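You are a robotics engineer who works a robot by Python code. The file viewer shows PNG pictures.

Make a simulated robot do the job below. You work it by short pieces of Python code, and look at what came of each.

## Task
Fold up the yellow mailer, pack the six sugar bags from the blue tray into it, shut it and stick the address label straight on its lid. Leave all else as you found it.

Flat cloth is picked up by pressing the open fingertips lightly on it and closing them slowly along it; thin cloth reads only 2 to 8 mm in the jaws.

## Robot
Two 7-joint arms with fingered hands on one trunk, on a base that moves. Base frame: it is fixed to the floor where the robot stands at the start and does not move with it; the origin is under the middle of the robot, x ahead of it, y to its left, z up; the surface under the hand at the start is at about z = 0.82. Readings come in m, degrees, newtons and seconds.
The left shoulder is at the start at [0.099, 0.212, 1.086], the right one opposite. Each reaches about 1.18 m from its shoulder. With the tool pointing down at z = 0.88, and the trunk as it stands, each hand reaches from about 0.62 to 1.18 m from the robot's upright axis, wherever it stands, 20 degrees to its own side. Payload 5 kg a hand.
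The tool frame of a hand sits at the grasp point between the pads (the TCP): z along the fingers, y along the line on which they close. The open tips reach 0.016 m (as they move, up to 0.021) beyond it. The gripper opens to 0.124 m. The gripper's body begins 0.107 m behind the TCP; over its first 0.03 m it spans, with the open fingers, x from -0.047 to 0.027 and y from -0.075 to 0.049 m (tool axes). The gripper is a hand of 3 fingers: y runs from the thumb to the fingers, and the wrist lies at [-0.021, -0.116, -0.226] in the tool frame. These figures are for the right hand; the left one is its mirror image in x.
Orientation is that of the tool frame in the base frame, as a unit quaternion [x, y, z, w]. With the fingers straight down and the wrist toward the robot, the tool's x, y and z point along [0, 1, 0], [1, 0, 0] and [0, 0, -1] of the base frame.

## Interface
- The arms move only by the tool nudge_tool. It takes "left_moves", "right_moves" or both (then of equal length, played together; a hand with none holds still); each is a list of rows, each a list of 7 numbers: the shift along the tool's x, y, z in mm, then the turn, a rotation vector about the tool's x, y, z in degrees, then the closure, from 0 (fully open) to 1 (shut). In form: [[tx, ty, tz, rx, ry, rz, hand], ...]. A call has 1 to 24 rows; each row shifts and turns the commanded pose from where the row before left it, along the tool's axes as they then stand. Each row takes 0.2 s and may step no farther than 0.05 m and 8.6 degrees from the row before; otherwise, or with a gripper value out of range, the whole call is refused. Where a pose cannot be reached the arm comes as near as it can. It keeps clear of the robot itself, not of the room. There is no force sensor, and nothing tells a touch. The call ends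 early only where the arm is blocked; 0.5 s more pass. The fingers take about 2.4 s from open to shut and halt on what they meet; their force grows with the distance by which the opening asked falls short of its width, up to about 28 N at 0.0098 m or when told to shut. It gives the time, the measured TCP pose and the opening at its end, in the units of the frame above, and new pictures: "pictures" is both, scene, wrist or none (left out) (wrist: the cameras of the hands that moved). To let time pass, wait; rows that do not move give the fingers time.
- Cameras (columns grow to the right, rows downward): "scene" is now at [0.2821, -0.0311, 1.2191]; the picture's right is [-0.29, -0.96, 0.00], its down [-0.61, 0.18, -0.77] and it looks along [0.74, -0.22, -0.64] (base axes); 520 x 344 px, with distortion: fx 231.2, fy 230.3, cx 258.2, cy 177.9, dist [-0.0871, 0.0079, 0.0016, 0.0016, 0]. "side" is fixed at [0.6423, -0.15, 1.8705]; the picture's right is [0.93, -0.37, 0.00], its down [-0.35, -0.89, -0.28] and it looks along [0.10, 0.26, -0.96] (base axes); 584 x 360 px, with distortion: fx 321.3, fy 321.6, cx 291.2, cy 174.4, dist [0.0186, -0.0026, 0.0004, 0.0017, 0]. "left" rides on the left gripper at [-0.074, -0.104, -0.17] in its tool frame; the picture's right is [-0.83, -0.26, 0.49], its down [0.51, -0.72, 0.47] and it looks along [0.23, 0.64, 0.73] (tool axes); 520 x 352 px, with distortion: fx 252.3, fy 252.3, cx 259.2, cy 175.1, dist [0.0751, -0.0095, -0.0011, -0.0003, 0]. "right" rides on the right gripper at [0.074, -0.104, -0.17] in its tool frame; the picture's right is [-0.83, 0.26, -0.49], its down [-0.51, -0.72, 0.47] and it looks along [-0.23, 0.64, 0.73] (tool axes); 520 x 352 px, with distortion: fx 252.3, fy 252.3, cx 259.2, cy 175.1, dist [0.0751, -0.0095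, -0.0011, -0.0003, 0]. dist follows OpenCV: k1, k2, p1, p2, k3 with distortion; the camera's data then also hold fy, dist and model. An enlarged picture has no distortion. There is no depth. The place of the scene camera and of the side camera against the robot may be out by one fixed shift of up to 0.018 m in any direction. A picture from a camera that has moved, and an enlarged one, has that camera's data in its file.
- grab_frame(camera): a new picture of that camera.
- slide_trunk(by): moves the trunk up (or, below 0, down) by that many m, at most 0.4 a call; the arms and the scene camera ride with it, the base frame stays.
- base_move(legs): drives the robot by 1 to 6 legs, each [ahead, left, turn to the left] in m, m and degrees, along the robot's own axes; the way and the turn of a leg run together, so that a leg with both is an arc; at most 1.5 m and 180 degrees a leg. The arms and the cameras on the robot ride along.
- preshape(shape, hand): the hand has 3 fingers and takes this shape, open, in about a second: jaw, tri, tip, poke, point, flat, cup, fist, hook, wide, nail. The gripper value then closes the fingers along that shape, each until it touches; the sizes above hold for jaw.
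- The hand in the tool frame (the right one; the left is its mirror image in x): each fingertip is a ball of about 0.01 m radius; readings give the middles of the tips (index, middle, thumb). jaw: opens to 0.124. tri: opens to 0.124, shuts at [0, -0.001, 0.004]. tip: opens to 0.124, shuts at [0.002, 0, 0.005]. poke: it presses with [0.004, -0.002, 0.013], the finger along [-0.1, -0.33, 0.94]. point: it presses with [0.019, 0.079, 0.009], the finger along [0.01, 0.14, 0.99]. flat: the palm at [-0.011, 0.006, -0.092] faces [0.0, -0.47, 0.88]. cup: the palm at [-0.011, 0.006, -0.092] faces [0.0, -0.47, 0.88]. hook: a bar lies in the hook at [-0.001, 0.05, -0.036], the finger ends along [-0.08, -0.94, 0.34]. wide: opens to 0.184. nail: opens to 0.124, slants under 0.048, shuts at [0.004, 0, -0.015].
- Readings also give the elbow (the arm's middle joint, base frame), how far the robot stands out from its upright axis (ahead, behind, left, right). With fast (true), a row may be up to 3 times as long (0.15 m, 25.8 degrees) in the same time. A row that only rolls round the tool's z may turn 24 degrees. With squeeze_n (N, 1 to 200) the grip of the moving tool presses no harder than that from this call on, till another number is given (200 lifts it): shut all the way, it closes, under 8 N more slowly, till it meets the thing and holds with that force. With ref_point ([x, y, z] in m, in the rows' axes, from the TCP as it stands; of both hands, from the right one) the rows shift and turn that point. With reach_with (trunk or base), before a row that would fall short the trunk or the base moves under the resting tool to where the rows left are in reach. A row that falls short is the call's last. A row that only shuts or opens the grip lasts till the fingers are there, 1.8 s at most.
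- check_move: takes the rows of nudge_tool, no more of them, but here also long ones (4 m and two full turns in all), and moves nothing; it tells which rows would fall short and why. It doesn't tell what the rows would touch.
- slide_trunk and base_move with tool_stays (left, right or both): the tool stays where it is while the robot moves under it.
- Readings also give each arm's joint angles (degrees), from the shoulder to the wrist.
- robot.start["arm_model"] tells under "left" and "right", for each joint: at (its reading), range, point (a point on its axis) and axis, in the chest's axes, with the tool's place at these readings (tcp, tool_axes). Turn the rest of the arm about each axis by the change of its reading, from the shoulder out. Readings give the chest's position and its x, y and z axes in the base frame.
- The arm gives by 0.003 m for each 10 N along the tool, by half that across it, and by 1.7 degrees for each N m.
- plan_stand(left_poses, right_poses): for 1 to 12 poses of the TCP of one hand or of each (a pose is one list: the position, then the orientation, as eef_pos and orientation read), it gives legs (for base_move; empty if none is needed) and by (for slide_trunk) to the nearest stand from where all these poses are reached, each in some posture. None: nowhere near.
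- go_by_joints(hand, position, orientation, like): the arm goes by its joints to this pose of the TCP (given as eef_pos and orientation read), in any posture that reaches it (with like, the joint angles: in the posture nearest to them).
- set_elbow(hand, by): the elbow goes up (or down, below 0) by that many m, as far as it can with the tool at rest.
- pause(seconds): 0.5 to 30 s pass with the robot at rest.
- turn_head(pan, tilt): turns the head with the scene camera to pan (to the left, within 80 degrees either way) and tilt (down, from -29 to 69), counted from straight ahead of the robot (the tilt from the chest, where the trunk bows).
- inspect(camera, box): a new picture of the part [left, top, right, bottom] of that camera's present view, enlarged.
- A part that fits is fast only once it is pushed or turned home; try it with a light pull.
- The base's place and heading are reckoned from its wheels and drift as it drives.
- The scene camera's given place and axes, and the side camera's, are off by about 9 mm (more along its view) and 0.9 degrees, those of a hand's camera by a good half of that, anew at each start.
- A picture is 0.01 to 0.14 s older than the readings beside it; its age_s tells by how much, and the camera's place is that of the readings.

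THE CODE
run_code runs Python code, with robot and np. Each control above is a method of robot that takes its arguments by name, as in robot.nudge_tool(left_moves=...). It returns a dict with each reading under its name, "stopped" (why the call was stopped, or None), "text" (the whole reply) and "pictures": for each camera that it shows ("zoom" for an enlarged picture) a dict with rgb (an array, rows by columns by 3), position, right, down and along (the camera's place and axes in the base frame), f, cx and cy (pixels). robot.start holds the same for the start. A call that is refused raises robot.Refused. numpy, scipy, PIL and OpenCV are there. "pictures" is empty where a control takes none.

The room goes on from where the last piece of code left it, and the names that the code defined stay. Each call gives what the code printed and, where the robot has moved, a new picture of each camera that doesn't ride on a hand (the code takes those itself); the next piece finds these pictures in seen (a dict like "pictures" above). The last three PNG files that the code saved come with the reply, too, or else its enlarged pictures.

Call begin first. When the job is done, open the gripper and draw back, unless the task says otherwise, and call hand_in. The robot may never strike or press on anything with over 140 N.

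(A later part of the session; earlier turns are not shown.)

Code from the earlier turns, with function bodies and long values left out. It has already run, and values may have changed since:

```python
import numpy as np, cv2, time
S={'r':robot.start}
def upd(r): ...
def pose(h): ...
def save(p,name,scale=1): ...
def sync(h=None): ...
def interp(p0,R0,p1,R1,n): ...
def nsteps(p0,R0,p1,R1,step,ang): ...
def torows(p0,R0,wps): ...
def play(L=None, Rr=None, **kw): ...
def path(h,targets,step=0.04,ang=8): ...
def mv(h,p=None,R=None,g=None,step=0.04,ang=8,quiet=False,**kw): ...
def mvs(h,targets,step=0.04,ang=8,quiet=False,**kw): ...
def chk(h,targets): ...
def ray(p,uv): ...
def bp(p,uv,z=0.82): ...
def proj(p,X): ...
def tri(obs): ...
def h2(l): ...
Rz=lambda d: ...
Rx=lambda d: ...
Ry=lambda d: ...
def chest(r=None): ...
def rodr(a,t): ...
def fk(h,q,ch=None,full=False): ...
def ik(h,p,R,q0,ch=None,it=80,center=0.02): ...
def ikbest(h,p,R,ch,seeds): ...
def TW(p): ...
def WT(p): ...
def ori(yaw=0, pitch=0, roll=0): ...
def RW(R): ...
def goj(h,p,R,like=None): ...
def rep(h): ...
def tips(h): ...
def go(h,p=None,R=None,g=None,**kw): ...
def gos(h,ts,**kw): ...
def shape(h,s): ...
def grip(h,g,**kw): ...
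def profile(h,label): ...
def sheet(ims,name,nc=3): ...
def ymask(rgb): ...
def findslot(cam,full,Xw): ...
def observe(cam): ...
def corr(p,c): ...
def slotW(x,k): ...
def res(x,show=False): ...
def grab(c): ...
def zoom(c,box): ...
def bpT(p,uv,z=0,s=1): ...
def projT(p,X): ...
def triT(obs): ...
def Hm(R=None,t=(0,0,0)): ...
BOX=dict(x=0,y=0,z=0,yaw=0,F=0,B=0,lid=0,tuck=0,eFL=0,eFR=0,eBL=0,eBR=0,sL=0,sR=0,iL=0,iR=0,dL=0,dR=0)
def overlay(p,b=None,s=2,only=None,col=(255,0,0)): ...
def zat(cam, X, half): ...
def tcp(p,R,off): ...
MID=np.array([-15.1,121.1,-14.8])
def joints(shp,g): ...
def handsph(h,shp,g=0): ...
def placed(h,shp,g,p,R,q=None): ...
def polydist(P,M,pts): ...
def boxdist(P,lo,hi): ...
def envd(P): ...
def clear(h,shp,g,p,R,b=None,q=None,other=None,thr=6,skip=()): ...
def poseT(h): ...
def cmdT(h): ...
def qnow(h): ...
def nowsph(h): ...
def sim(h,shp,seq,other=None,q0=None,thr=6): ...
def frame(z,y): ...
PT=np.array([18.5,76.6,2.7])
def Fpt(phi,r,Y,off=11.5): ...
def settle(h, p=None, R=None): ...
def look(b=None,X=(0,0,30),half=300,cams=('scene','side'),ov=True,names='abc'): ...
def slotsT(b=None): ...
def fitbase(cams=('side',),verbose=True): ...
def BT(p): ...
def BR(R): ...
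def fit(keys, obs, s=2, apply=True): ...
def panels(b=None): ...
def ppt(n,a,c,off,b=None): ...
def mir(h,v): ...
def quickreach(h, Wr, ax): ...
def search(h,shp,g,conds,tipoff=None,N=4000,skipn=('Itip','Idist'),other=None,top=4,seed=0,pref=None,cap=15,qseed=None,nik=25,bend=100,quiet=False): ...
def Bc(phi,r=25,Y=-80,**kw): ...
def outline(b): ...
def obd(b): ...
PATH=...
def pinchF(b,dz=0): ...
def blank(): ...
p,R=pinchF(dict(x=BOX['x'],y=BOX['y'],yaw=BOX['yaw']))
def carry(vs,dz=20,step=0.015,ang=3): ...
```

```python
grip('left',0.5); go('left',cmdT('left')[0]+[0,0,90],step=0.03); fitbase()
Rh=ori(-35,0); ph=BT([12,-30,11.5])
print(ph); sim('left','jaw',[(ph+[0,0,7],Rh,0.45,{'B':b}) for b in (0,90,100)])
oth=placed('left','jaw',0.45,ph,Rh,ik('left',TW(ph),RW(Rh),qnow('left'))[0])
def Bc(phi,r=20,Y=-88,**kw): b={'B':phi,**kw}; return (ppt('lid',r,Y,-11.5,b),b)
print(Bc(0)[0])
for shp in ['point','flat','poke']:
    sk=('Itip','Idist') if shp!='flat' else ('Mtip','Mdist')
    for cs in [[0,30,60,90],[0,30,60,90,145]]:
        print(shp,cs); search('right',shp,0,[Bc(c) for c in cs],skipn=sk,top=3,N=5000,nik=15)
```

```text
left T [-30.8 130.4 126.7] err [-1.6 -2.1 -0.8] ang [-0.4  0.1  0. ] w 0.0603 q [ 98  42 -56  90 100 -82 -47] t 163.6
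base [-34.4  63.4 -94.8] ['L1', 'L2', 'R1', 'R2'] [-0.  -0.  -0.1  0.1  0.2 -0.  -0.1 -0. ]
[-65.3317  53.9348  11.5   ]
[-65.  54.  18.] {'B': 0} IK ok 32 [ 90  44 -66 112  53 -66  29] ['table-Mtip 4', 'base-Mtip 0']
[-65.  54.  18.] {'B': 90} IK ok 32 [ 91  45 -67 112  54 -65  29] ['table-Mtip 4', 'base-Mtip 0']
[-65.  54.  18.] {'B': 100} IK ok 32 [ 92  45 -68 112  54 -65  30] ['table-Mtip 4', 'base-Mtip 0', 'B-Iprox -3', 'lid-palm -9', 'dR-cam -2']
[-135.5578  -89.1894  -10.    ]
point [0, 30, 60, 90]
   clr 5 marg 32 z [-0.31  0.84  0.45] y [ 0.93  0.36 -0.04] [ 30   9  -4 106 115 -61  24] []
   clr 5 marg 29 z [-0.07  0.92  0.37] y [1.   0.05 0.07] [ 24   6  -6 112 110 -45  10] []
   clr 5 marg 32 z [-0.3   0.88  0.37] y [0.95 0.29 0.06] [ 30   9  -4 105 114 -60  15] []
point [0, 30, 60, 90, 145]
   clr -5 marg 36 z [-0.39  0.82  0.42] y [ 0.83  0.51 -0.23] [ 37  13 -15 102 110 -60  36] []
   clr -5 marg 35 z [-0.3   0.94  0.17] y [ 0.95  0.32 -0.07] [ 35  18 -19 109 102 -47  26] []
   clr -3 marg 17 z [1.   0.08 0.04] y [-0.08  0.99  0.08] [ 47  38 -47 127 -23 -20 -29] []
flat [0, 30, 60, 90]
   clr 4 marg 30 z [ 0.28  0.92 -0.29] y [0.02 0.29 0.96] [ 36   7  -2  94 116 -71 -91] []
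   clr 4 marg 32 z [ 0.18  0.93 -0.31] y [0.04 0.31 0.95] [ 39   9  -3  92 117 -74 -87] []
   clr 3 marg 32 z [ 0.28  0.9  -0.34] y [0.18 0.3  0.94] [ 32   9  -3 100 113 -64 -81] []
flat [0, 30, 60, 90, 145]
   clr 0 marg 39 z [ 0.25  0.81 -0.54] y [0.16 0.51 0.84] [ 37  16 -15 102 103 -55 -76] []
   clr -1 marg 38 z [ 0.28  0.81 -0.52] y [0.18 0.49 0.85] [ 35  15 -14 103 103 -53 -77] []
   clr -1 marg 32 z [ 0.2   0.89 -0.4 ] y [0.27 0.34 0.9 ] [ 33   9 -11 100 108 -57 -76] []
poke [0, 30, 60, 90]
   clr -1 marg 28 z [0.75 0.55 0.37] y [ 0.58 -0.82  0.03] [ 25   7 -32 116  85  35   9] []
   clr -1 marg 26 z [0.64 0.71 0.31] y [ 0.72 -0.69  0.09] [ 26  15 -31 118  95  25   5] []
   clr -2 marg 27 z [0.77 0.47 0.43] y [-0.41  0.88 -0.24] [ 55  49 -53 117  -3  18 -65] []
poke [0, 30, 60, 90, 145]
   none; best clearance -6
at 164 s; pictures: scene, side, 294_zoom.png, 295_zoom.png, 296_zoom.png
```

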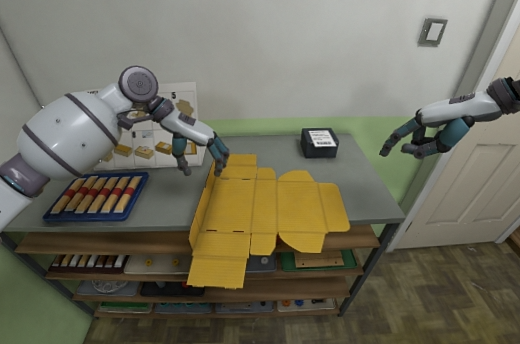

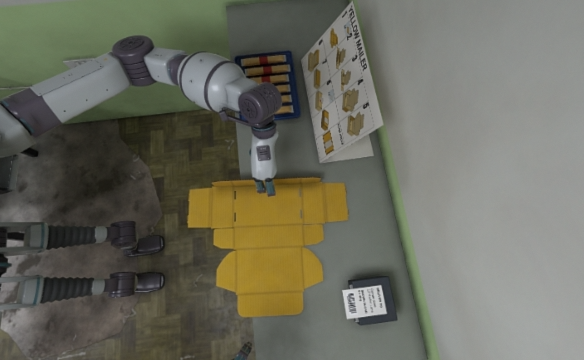

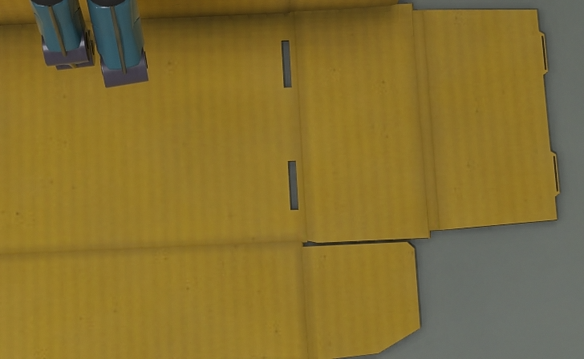

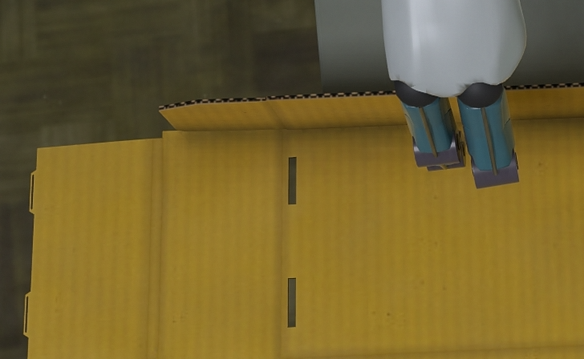

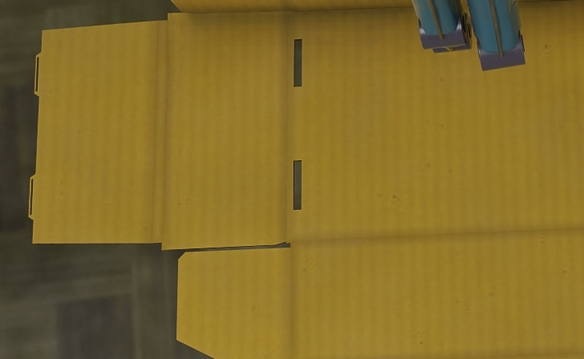

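```python
gos('left',[(ph+[0,0,115],Rh,0.45)]); settle('left'); go('left',ph+[0,0,15],step=0.03); go('left',ph,step=0.006)
Rp=frame([0.05,0.92,0.37],[1,-0.05,0.03])
wp=[[-200,-330,120],[-210,-320,-50],[-150,-150,-55],Bc(0)[0]+[0,0,-20]]
sim('right','point',[(tcp(w,Rp,PT),Rp,0,{}) for w in wp]+[(tcp(Bc(a)[0],Rp,PT),Rp,0,{'B':a}) for a in (0,30,60,90)],nowsph('left'))
print(chk('right',[(TW(tcp(w,Rp,PT)),RW(Rp)) for w in wp+[Bc(a)[0] for a in (0,45,90)]]))
V=look(cams=('scene',))
```

```text
left T [-66.4  52.7 127.3] err [-1.1 -1.3  0.8] ang [-0.2  0.   0.2] w 0.0673 q [ 97  44 -61 114  61 -74  29] t 165.4
left T [-64.5  53.5  25.9] err [ 0.9 -0.5 -0.6] ang [-0.2  0.  -0.1] w 0.0674 q [ 89  44 -64 112  53 -67  28] t 167.9
left T [-63.9  53.6  17.9] err [ 1.4 -0.3  6.4] ang [-0.2  0.  -0.1] w 0.0679 q [ 89  44 -65 111  53 -66  28] t 168.8
[-276. -321.  100.] {} IK FAIL 0.585 0 [ 51  85 -69  97 164 -71 -56] []
[-286. -311.  -70.] {} IK ok 35 [ 14  12  22  95 129 -71  -1] []
[-226. -141.  -75.] {} IK ok 25 [ 19   2  11  97 118 -62  -3] []
[-211.  -80.  -50.] {} IK ok 24 [ 19   1   4 101 116 -54  -3] []
[-211.  -80.  -30.] {'B': 0} IK ok 25 [ 19   2   3 103 115 -52   0] ['lid-Itip -0']
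[-211.  -74.   17.] {'B': 30} IK ok 27 [ 19   4   2 109 112 -48   6] ['lid-Itip -0']
[-208.  -45.   54.] {'B': 60} IK ok 29 [ 20   6  -3 114 109 -41  10] ['lid-Itip -0']
[-205.   -2.   71.] {'B': 90} IK ok 29 [ 21   6  -9 115 106 -35  12] ['lid-Itip -0']
every row is in reach
right fingertips at the last pose, as now bent (base frame): [[0.545, 0.025, 0.911], [0.449, 0.002, 0.854], [0.497, 0.006, 0.902]]
at 169 s; pictures: scene, side, a.png
```

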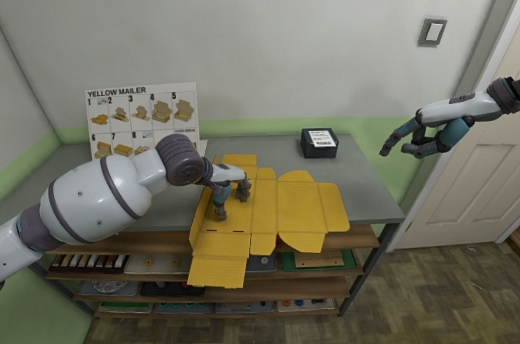

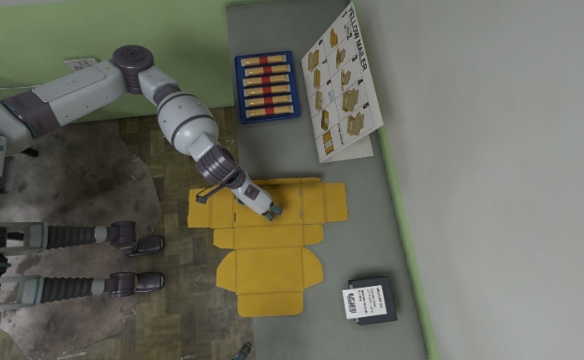

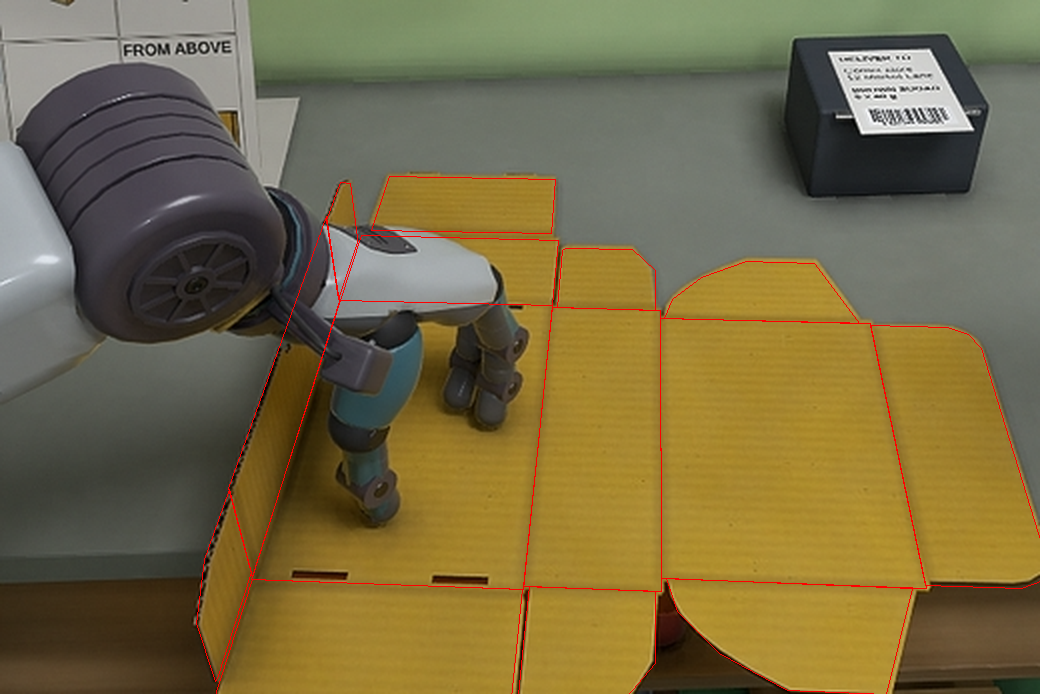

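```python
gos('right',[(tcp(wp[0],Rp,PT),Rp)]); print(WT(S['r']['right_elbow']))
gos('right',[(tcp(w,Rp,PT),Rp) for w in wp[1:3]]); print(WT(S['r']['right_elbow'])); settle('right'); print(np.round(tips('right'),1))
V=look(cams=('right',),ov=False)
```

```text
right T [-276.4 -319.9  101.2] err [-0.7  0.8  1.2] ang [ 0.1 -0.1 -0.3] w 0.1189 q [ 14  15  27 114 125 -62  19] t 174.8
[-815.1243 -367.7165  -84.9   ]
right T [-224.8 -140.   -75.9] err [ 0.9  0.7 -0.9] ang [-0.1 -0.1 -0.3] w 0.1189 q [ 17  13   0  97 132 -52 -12] t 178.0
[-787.3277 -337.7719  -97.7   ]
[[-149.1 -152.   -57.3]
 [-237.1 -198.2 -114.1]
 [-192.  -182.1  -65.2]]
at 179 s; pictures: scene, side, a.png
```

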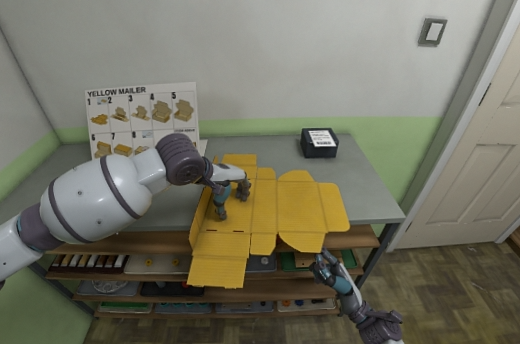

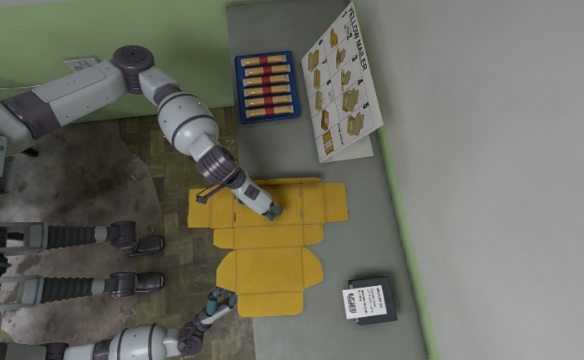

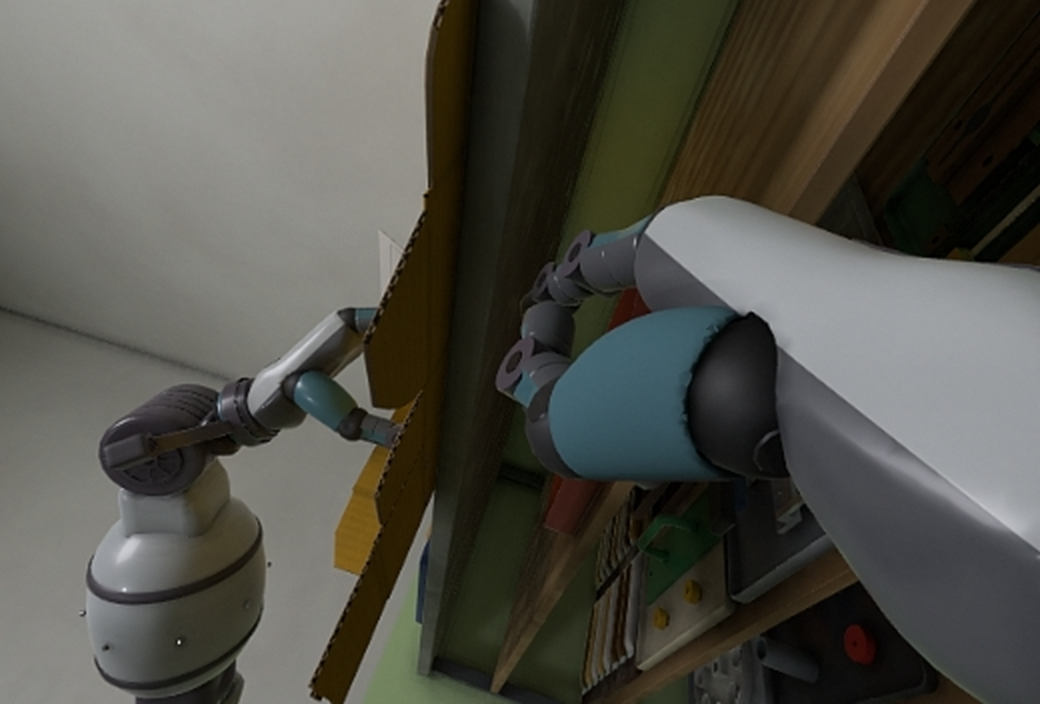

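```python
gos('right',[(tcp(Bc(0,Y=-90)[0]+[0,0,-20],Rp,PT),Rp)],step=0.02)
gos('right',[(tcp(Bc(a,Y=y)[0],Rp,PT),Rp) for a,y in [(0,-90),(10,-89),(20,-88),(30,-85),(45,-80)]],step=0.008)
print(np.round(tips('right')[0],1),np.round(Bc(45,Y=-80)[0],1))
overlay(zat('scene',[-40,0,60],350),{'B':42}).save('b.png')
gos('right',[(tcp(Bc(a,Y=y)[0],Rp,PT),Rp) for a,y in [(60,-78),(75,-78),(88,-78)]],step=0.008)
print(np.round(tips('right')[0],1),np.round(Bc(88,Y=-78)[0],1))
V=look({'B':85},cams=('scene',),X=(-40,0,100),half=350)
```

```text
right T [-213.6  -79.4  -48.6] err [-0.4  0.3  1.4] ang [ 0.4  0.2 -0.2] w 0.1189 q [ 19  13  -7 101 132 -43 -12] t 180.6
right T [-201.5  -65.2   38.5] err [ 0.2 -2.8  1.5] ang [ 0.4  0.6 -0.4] w 0.0 q [ 21  18 -11 112 128 -32  -2] t 183.9
[-124.7  -78.    57.1] [-126.1  -71.7   57. ]
right T [-194.7   -6.1   74. ] err [ 0.2 -0.4  3. ] ang [ 0.6  0.4 -0.6] w 0.119 q [ 25  18 -18 115 122 -23   2] t 186.3
[-119.1  -18.8   92.6] [-119.3  -14.9   91. ]
at 186 s; pictures: scene, side, b.png, a.png
```

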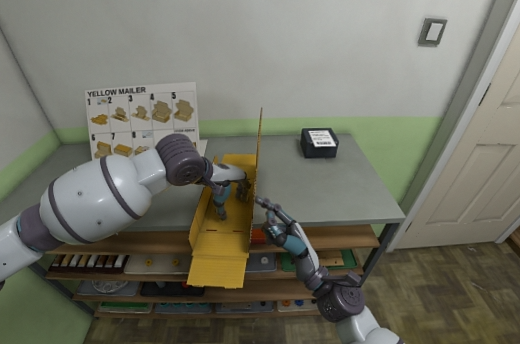

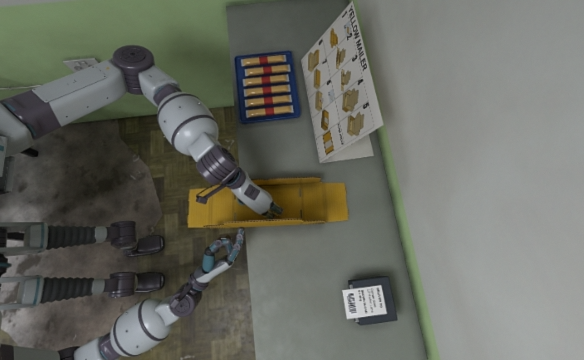

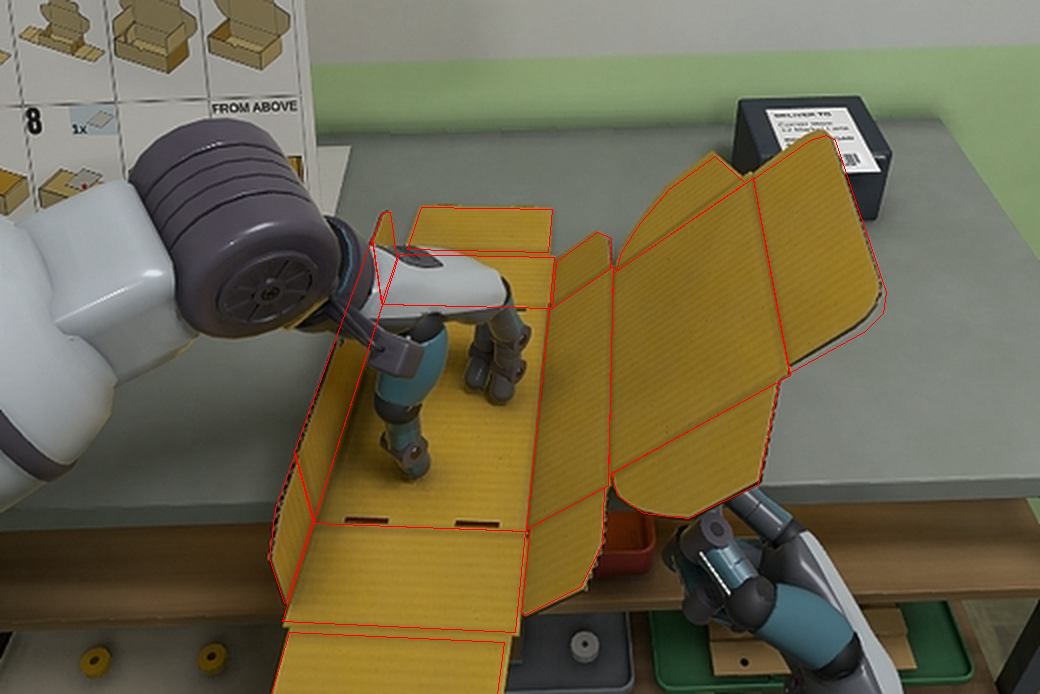

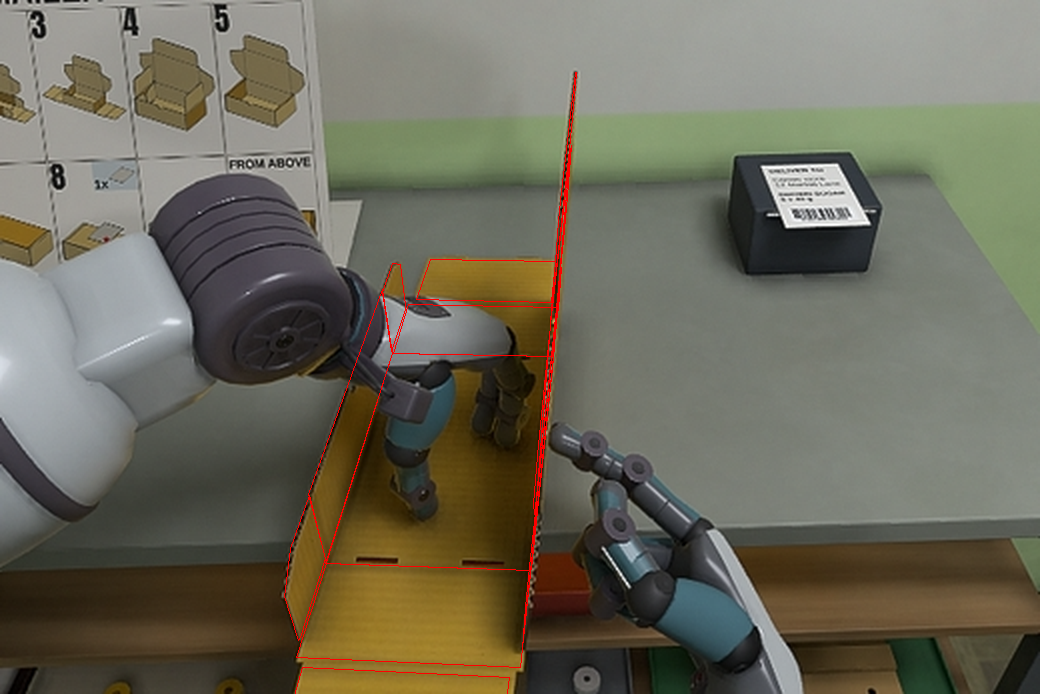

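```python
gos('right',[(tcp(Bc(a,Y=-78)[0],Rp,PT),Rp) for a in [75,60,45,35]],step=0.012)
gos('right',[(tcp(Bc(35,Y=-78)[0]+[-60,-40,0],Rp,PT),Rp)])
go('left',ph+[0,0,130],step=0.03)
fitbase(); BOX['B']=48
V=look(cams=('scene',),X=(-40,0,60),half=350)
stop=BT([-70.5-11.5,-55,13])
print('stop',stop)
for shp in ['point','flat']:
    sk=('Itip','Idist') if shp!='flat' else ('Mtip','Mdist')
    print(shp); search('left',shp,0,[(stop,{'B':b,'lid':5}) for b in (50,100,125,145)],skipn=sk,top=3,N=4000,nik=15)
def Bw(phi,r=62,Y=-55): b={'B':phi}; return (ppt('B',r,Y,-11.5,b),b)
for shp in ['point','flat']:
    sk=('Itip','Idist') if shp!='flat' else ('Mtip','Mdist')
    print(shp); search('right',shp,0,[Bw(48,78),Bw(90,72),Bw(148,60)],skipn=sk,top=3,N=5000,nik=15)
```

```text
right T [-201.9  -72.3   25.7] err [-1.4 -1.1  2. ] ang [ 0.5  0.2 -0.3] w 0.119 q [ 21  17  -9 110 129 -34  -3] t 188.4
right T [-260.1 -111.3   25.4] err [ 0.4 -0.2  1.7] ang [ 0.2  0.4 -0.4] w 0.119 q [ 12  19  -4 115 132 -37  -5] t 189.1
left T [-63.8  53.4 140.4] err [ 1.5 -0.5 -1.1] ang [-0.  -0.2 -0. ] w 0.0691 q [ 97  43 -60 113  62 -76  28] t 191.0
base [-34.3  63.5 -94.8] ['L1', 'L2', 'R2'] [ 0.1 -0.  -0.1  0.1  0.  -0. ]
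stop [-82.246  149.7637  13.    ]
point
   clr 10 marg 40 z [-0.51 -0.67 -0.54] y [ 0.83 -0.23 -0.5 ] [ 70  59 -43 104 100 -68  43] []
   clr 9 marg 36 z [-0.67 -0.51 -0.53] y [ 0.74 -0.51 -0.44] [ 77  54 -48  92 110 -79  20] []
   clr 9 marg 30 z [ 0.5  -0.6  -0.62] y [-0.72 -0.69  0.09] [  67   41  -25   85  109  -85 -131] []
flat
   clr 11 marg 29 z [-0.16 -0.2  -0.97] y [-0.08 -0.97  0.21] [ 79  50 -49  81 114 -86 -73] []
   clr 10 marg 23 z [-0.31 -0.14 -0.94] y [-0.05 -0.99  0.16] [ 86  49 -57  76 117 -90 -67] []
   clr 10 marg 31 z [-0.16 -0.21 -0.96] y [-0.01 -0.98  0.21] [ 76  51 -46  84 113 -83 -69] []
point
   clr 7 marg 35 z [-0.39  0.92 -0.1 ] y [ 0.87  0.33 -0.36] [ 54  37 -35 109  95 -48  53] []
   clr 7 marg 40 z [-0.49  0.87  0.  ] y [ 0.74  0.42 -0.53] [ 58  35 -34 104 102 -60  58] []
   clr 7 marg 43 z [-0.55  0.83 -0.1 ] y [ 0.79  0.48 -0.37] [ 58  34 -32 101 103 -62  43] []
flat
   clr 7 marg 42 z [ 0.01  0.59 -0.8 ] y [-0.04  0.8   0.59] [ 59  30 -30  91 106 -70 -72] []
   clr 6 marg 37 z [-0.02  0.57 -0.82] y [-0.12  0.82  0.57] [ 64  30 -33  87 108 -74 -75] []
   clr 6 marg 47 z [ 0.09  0.55 -0.83] y [-0.02  0.84  0.55] [ 59  32 -31  96 102 -64 -69] []
at 191 s; pictures: scene, side, a.png
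```

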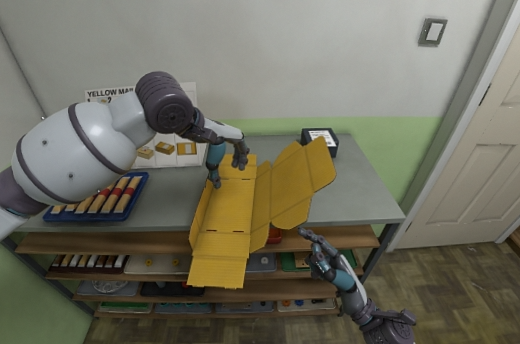

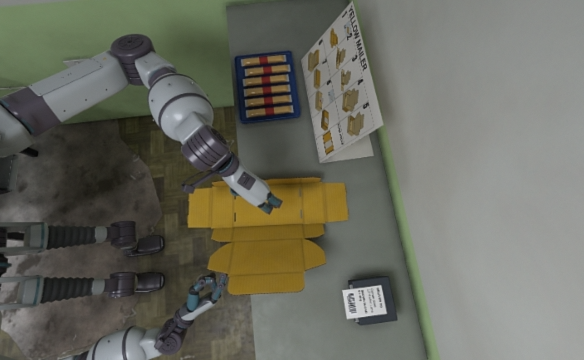

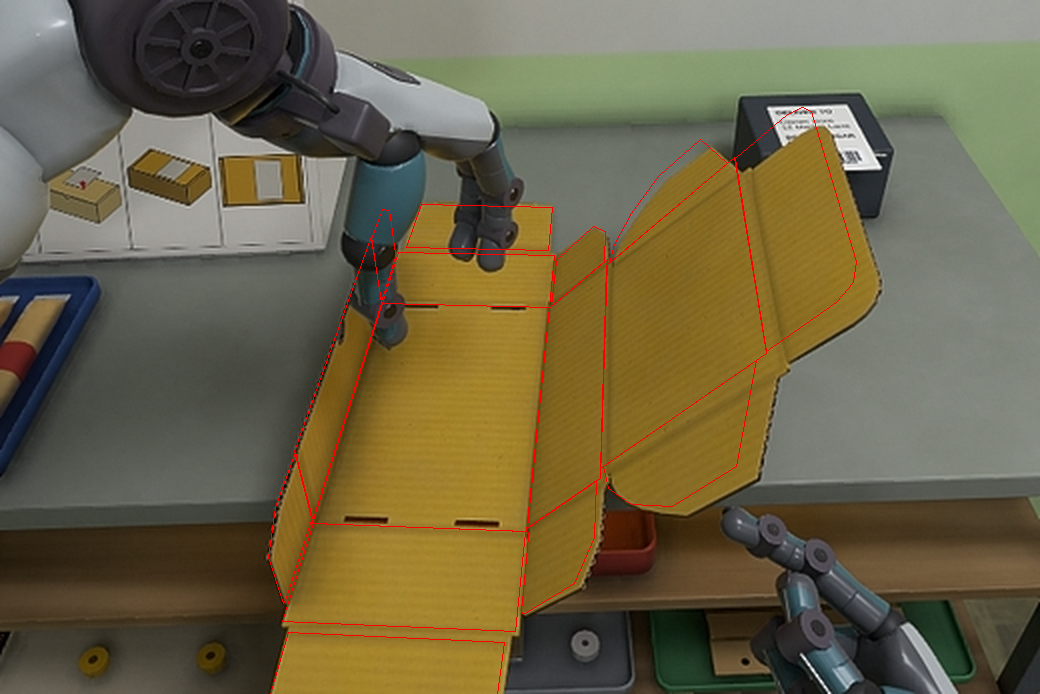

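```python
BOX['B']=43
go('left',[-70,220,140],ori(-60,0)); shape('left','flat'); shape('right','flat')
print(S['r']['left_fingertips'],S['r']['right_fingertips'])
ML=mir('left',MID); Rs_=ori(-88,12)
stop=BT([-70.5-12,-45,14])
sim('left','flat',[(tcp(stop+d,Rs_,ML),Rs_,0,{'B':b}) for d,b in [([0,30,80],43),([0,10,0],43),([0,0,0],145)]])
def RB(phi): return ori(85,np.interp(phi,[40,90,150],[33,28,18]))
def rB(phi): return np.interp(phi,[40,90,150],[80,70,56])
seqB=[(tcp(Bw(a,rB(a),-45)[0],RB(a),MID),RB(a),0,{'B':a}) for a in (36,50,70,90,110,130,150)]
pre=[(tcp([-190,-150,60],RB(40),MID),RB(40),0,{}),(tcp([-100,-110,42],RB(40),MID),RB(40),0,{})]
sim('right','flat',pre+seqB)
print(chk('right',[(TW(s[0]),RW(s[1])) for s in pre+seqB]))
```

```text
left T [-68.5 217.4 140.2] err [ 1.5 -2.6  0.2] ang [-0.   0.1  0.3] w 0.0691 q [ 94  58 -54 105  91 -70 -19] t 193.1
[[-0.0161, 0.1173, -0.03], [0.0146, 0.1311, -0.0243], [-0.0522, 0.0691, -0.0581]] [[0.0156, 0.1141, -0.0257], [-0.0145, 0.127, -0.0191], [0.0529, 0.0685, -0.0566]]
[-91. 294.  54.] {'B': 43} IK ok 37 [ 79  59 -44  92 114 -78 -67] []
[-91. 274. -26.] {'B': 43} IK ok 40 [ 71  55 -41  90 109 -75 -70] ['table-Mtip 4']
[-91. 264. -26.] {'B': 145} IK ok 40 [ 70  53 -40  90 108 -75 -69] ['table-Mtip 4', 'F-Mtip 1']
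[-213. -242.  -18.] {} IK ok 37 [ 37  43  -4 107 110 -77 -68] []
[-123. -202.  -36.] {} IK ok 39 [ 51  38 -16  95 107 -76 -70] []
[-114. -166.  -39.] {'B': 36} IK ok 41 [ 53  36 -19  95 105 -74 -68] ['B-Mtip 4', 'lid-Mtip 0']
[-113. -155.  -23.] {'B': 50} IK ok 42 [ 54  37 -20  97 104 -73 -65] ['B-Mtip 3', 'lid-Mtip 0']
[-111. -135.   -6.] {'B': 70} IK ok 44 [ 57  37 -23  99 102 -71 -61] ['B-Mtip 1', 'lid-Mtip 0']
[-110. -113.    2.] {'B': 90} IK ok 44 [ 60  37 -27 100 100 -69 -58] ['B-Mtip 0', 'lid-Mtip 0']
[-108.  -94.    3.] {'B': 110} IK ok 43 [ 63  38 -32 101  97 -68 -54] ['B-Mtip 0', 'lid-Mtip 1']
[-107.  -79.   -2.] {'B': 130} IK ok 43 [ 66  38 -37 101  95 -66 -51] ['B-Mtip 0', 'lid-Mtip 3']
[-106.  -69.  -12.] {'B': 150} IK ok 43 [ 69  39 -41 101  93 -65 -48] ['B-Mtip 0']
every row is in reach
right fingertips at the last pose, as now bent (base frame): [[0.571, 0.064, 0.87], [0.605, 0.067, 0.868], [0.519, 0.026, 0.885]]
at 195 s; pictures: scene, side
```

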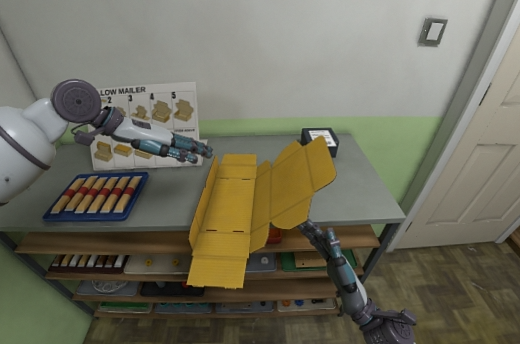

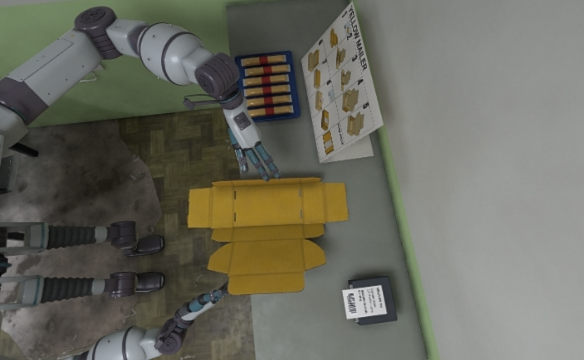

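```python
def toff(h,i): return np.array(S['r'][h+'_fingertips'][i])*1000
gos('left',[(tcp(stop+[0,40,80],Rs_,ML),Rs_)]); settle('left'); ML=toff('left',1); print(ML,toff('left',0))
gos('left',[(tcp(stop+[0,12,2],Rs_,ML),Rs_),(tcp(stop+[0,1,1],Rs_,ML),Rs_)],step=0.015); print(np.round(tips('left'),1),stop)
gos('right',[(tcp([-230,-170,55],RB(40),MID),RB(40))]); settle('right'); MR=toff('right',1); print(MR,toff('right',0))
gos('right',[(tcp([-180,-130,40],RB(40),MR),RB(40)),(tcp([-100,-110,42],RB(40),MR),RB(40)),(tcp(Bw(36,80,-45)[0],RB(36),MR),RB(36))],step=0.02)
print(np.round(tips('right'),1))
V=look(cams=('scene',),X=(-40,0,60),half=350)
```

```text
left T [-90.8 302.8  54.2] err [ 0.5 -1.4 -0.1] ang [-0.3 -0.4  0.1] w 0.1191 q [ 82  61 -49  91 118 -76 -70] t 196.3
[ 14.6 131.1 -24.3] [-16.1 117.3 -30. ]
left T [-92.2 274.6 -38.4] err [-1.1  1.6 -2.4] ang [0.3 0.4 0.2] w 0.1191 q [ 76  57 -51  88 113 -71 -73] t 199.5
[[-103.9  165.3   14.9]
 [ -72.6  151.8   11.9]
 [-141.8  216.8   32.9]] [-72.2391 149.4308  14.    ]
right T [-252.5 -260.5  -22.7] err [0.7 1.3 0.7] ang [0.3 0.4 0.1] w 0.119 q [ 31  40   4 110 108 -82 -68] t 203.0
[-15.1 130.8 -24.4] [ 16.4 118.5 -30. ]
right T [-112.8 -167.9  -50.4] err [1.6 1.1 2.1] ang [-0.1 -0.1  0.1] w 0.119 q [ 51  30 -11  93  99 -80 -69] t 207.2
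[[-122.2  -83.6   39.1]
 [ -89.7  -72.9   41.1]
 [-161.8 -136.8   35.4]]
at 207 s; pictures: scene, side, a.png
```

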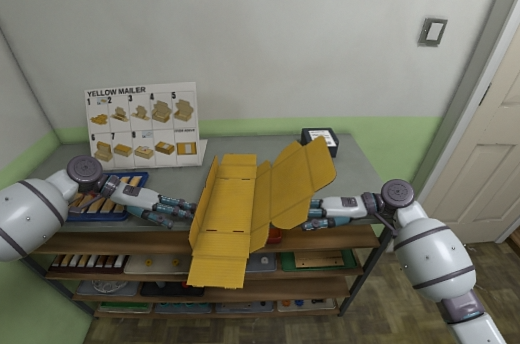

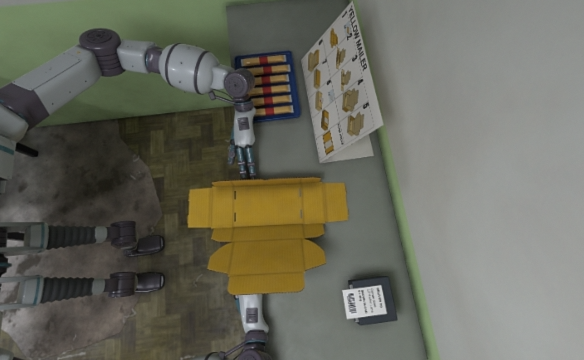

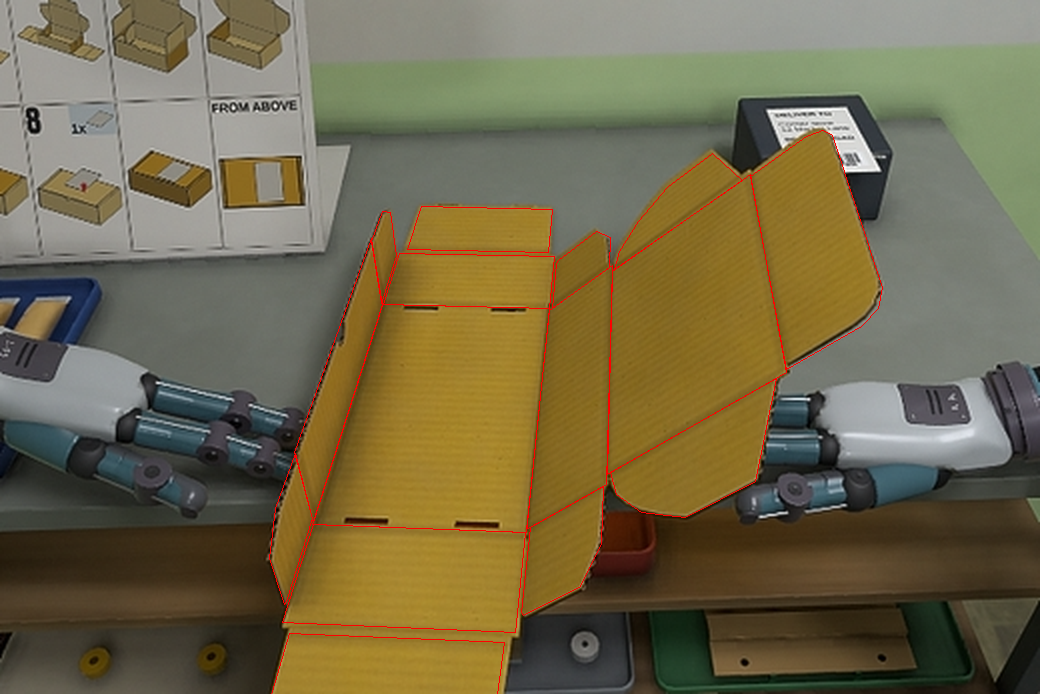

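```python
def pushB(angs,step=0.01): 
    gos('right',[(tcp(Bw(a,rB(a),-45)[0],RB(a),MR),RB(a)) for a in angs],step=step); print(np.round(tips('right')[1],1),np.round(Bw(angs[-1],rB(angs[-1]),-45)[0],1))
pushB([43,52,61,70]); overlay(zat('scene',[-40,60,60],350),{'B':68}).save('b.png')
pushB([80,90,100,108])
V=look({'B':103},cams=('scene',),X=(-40,60,80),half=350)
```

```text
right T [-113.6 -138.7  -17.6] err [-1.8 -0.3  1.8] ang [ 0.5 -0.3  0. ] w 0.119 q [ 53  30 -14  98  96 -79 -62] t 209.0
[-90.3 -39.9  64. ] [-88.  -39.   67.1]
right T [-108.6 -100.5   -7.4] err [ 0.  -0.3  2.4] ang [ 0.5 -0.1  0.1] w 0.119 q [ 57  28 -18 100  90 -79 -56] t 210.9
[-84.7   6.7  70.7] [-84.2   6.3  67.6]
at 211 s; pictures: scene, side, b.png, a.png
```

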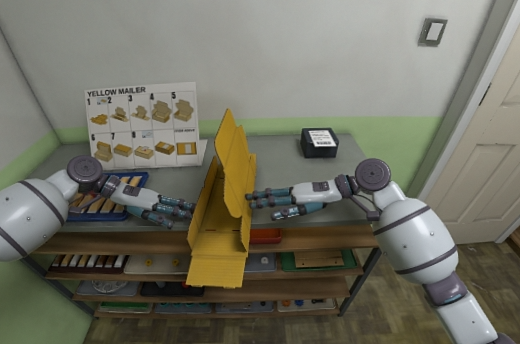

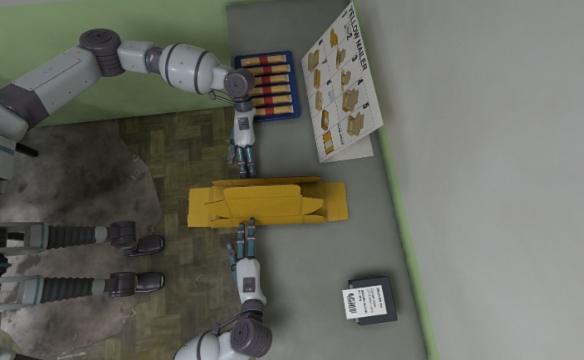

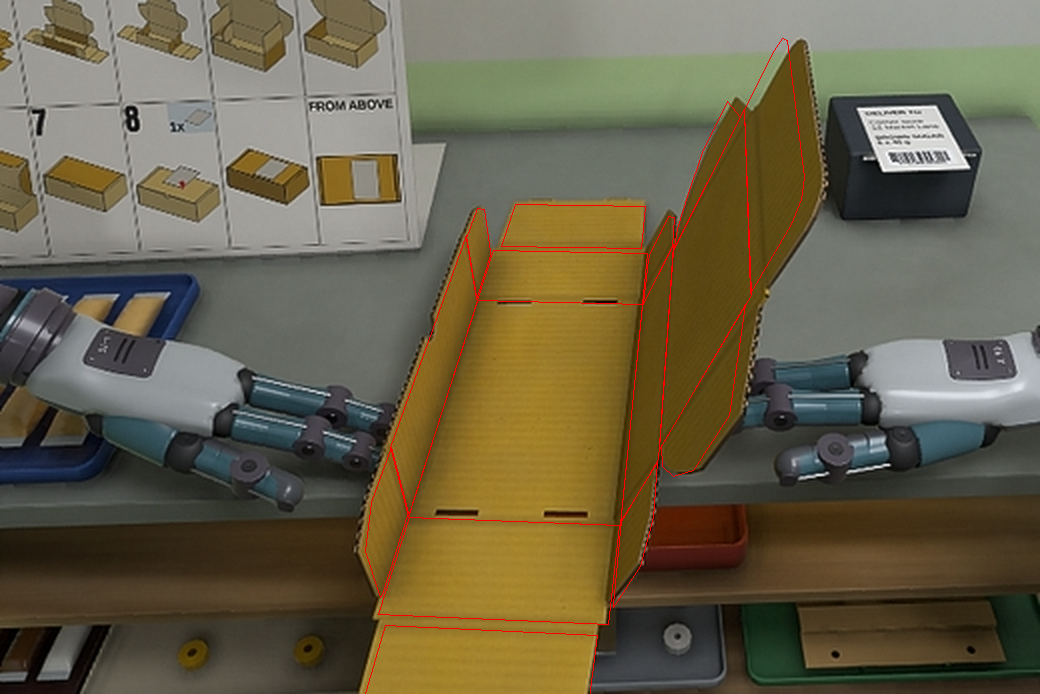

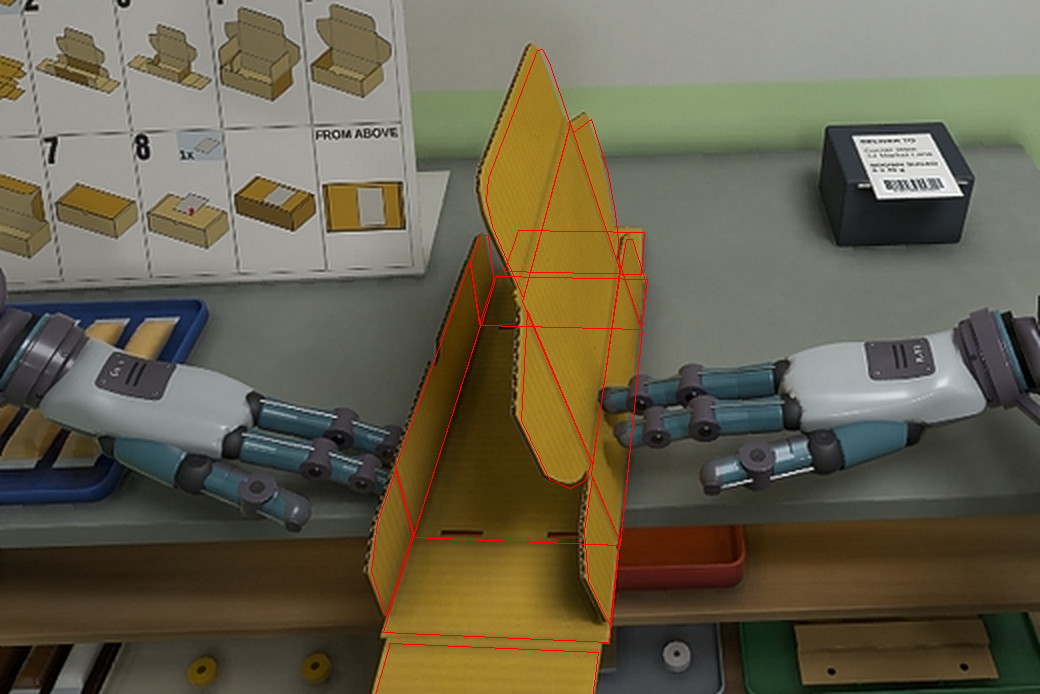

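```python
pushB([118,128,136,144])
V=look({'B':138},cams=('scene',),X=(-40,80,60),half=300)
```

```text
right T [-106.5  -77.9  -16.5] err [ 0.3 -0.4  4.6] ang [ 1.1 -0.4 -0.1] w 0.119 q [ 59  28 -23 100  84 -79 -52] t 212.3
[-82.   35.5  53.7] [-81.7  36.5  44.5]
at 212 s; pictures: scene, side, a.png
```

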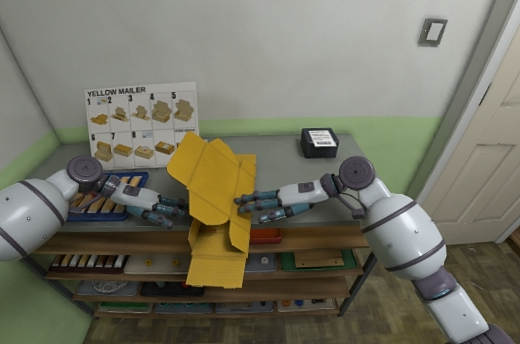

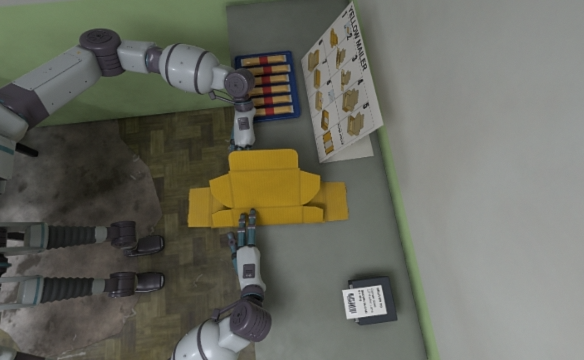

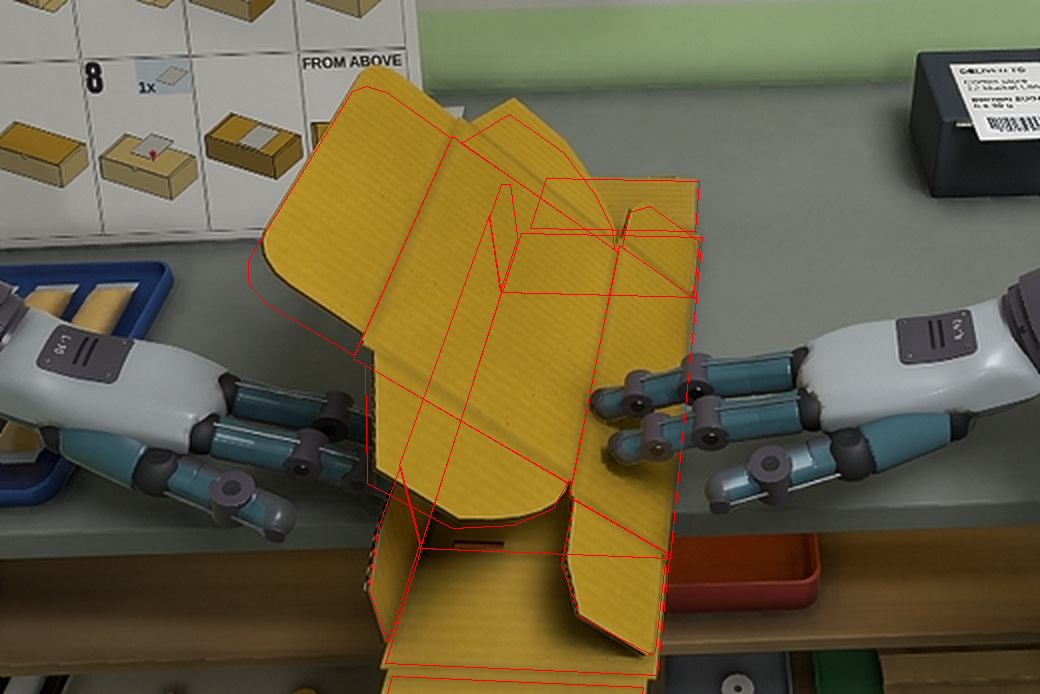

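```python
pushB([150])
V1=zat('scene',[-40,80,60],300); overlay(V1,{'B':140}).save('b.png')
gos('right',[(tcp(Bw(a,r,-45)[0],RB(a),MR),RB(a)) for a,r in [(135,60),(120,62),(105,62),(90,62),(75,62),(65,64)]],step=0.008)
fitbase()
V=look({'B':90},cams=('scene',),X=(-40,50,100),half=330)
```

```text
right T [-106.4  -76.6  -18.3] err [ 0.2 -1.1  5.9] ang [ 1.5 -0.3 -0.2] w 0.119 q [ 59  27 -23 100  83 -79 -51] t 213.0
[-81.4  37.4  50.7] [-81.4  39.6  39.5]
right T [-110.5 -139.   -31.6] err [ 1.4 -0.   1.2] ang [ 0.1 -0.1 -0.1] w 0.119 q [ 52  29 -14  97  95 -79 -63] t 215.9
base [-33.   65.6 -93.1] ['L1', 'R1'] [ 0.1 -0.  -0.1  0. ]
at 216 s; pictures: scene, side, b.png, a.png
```

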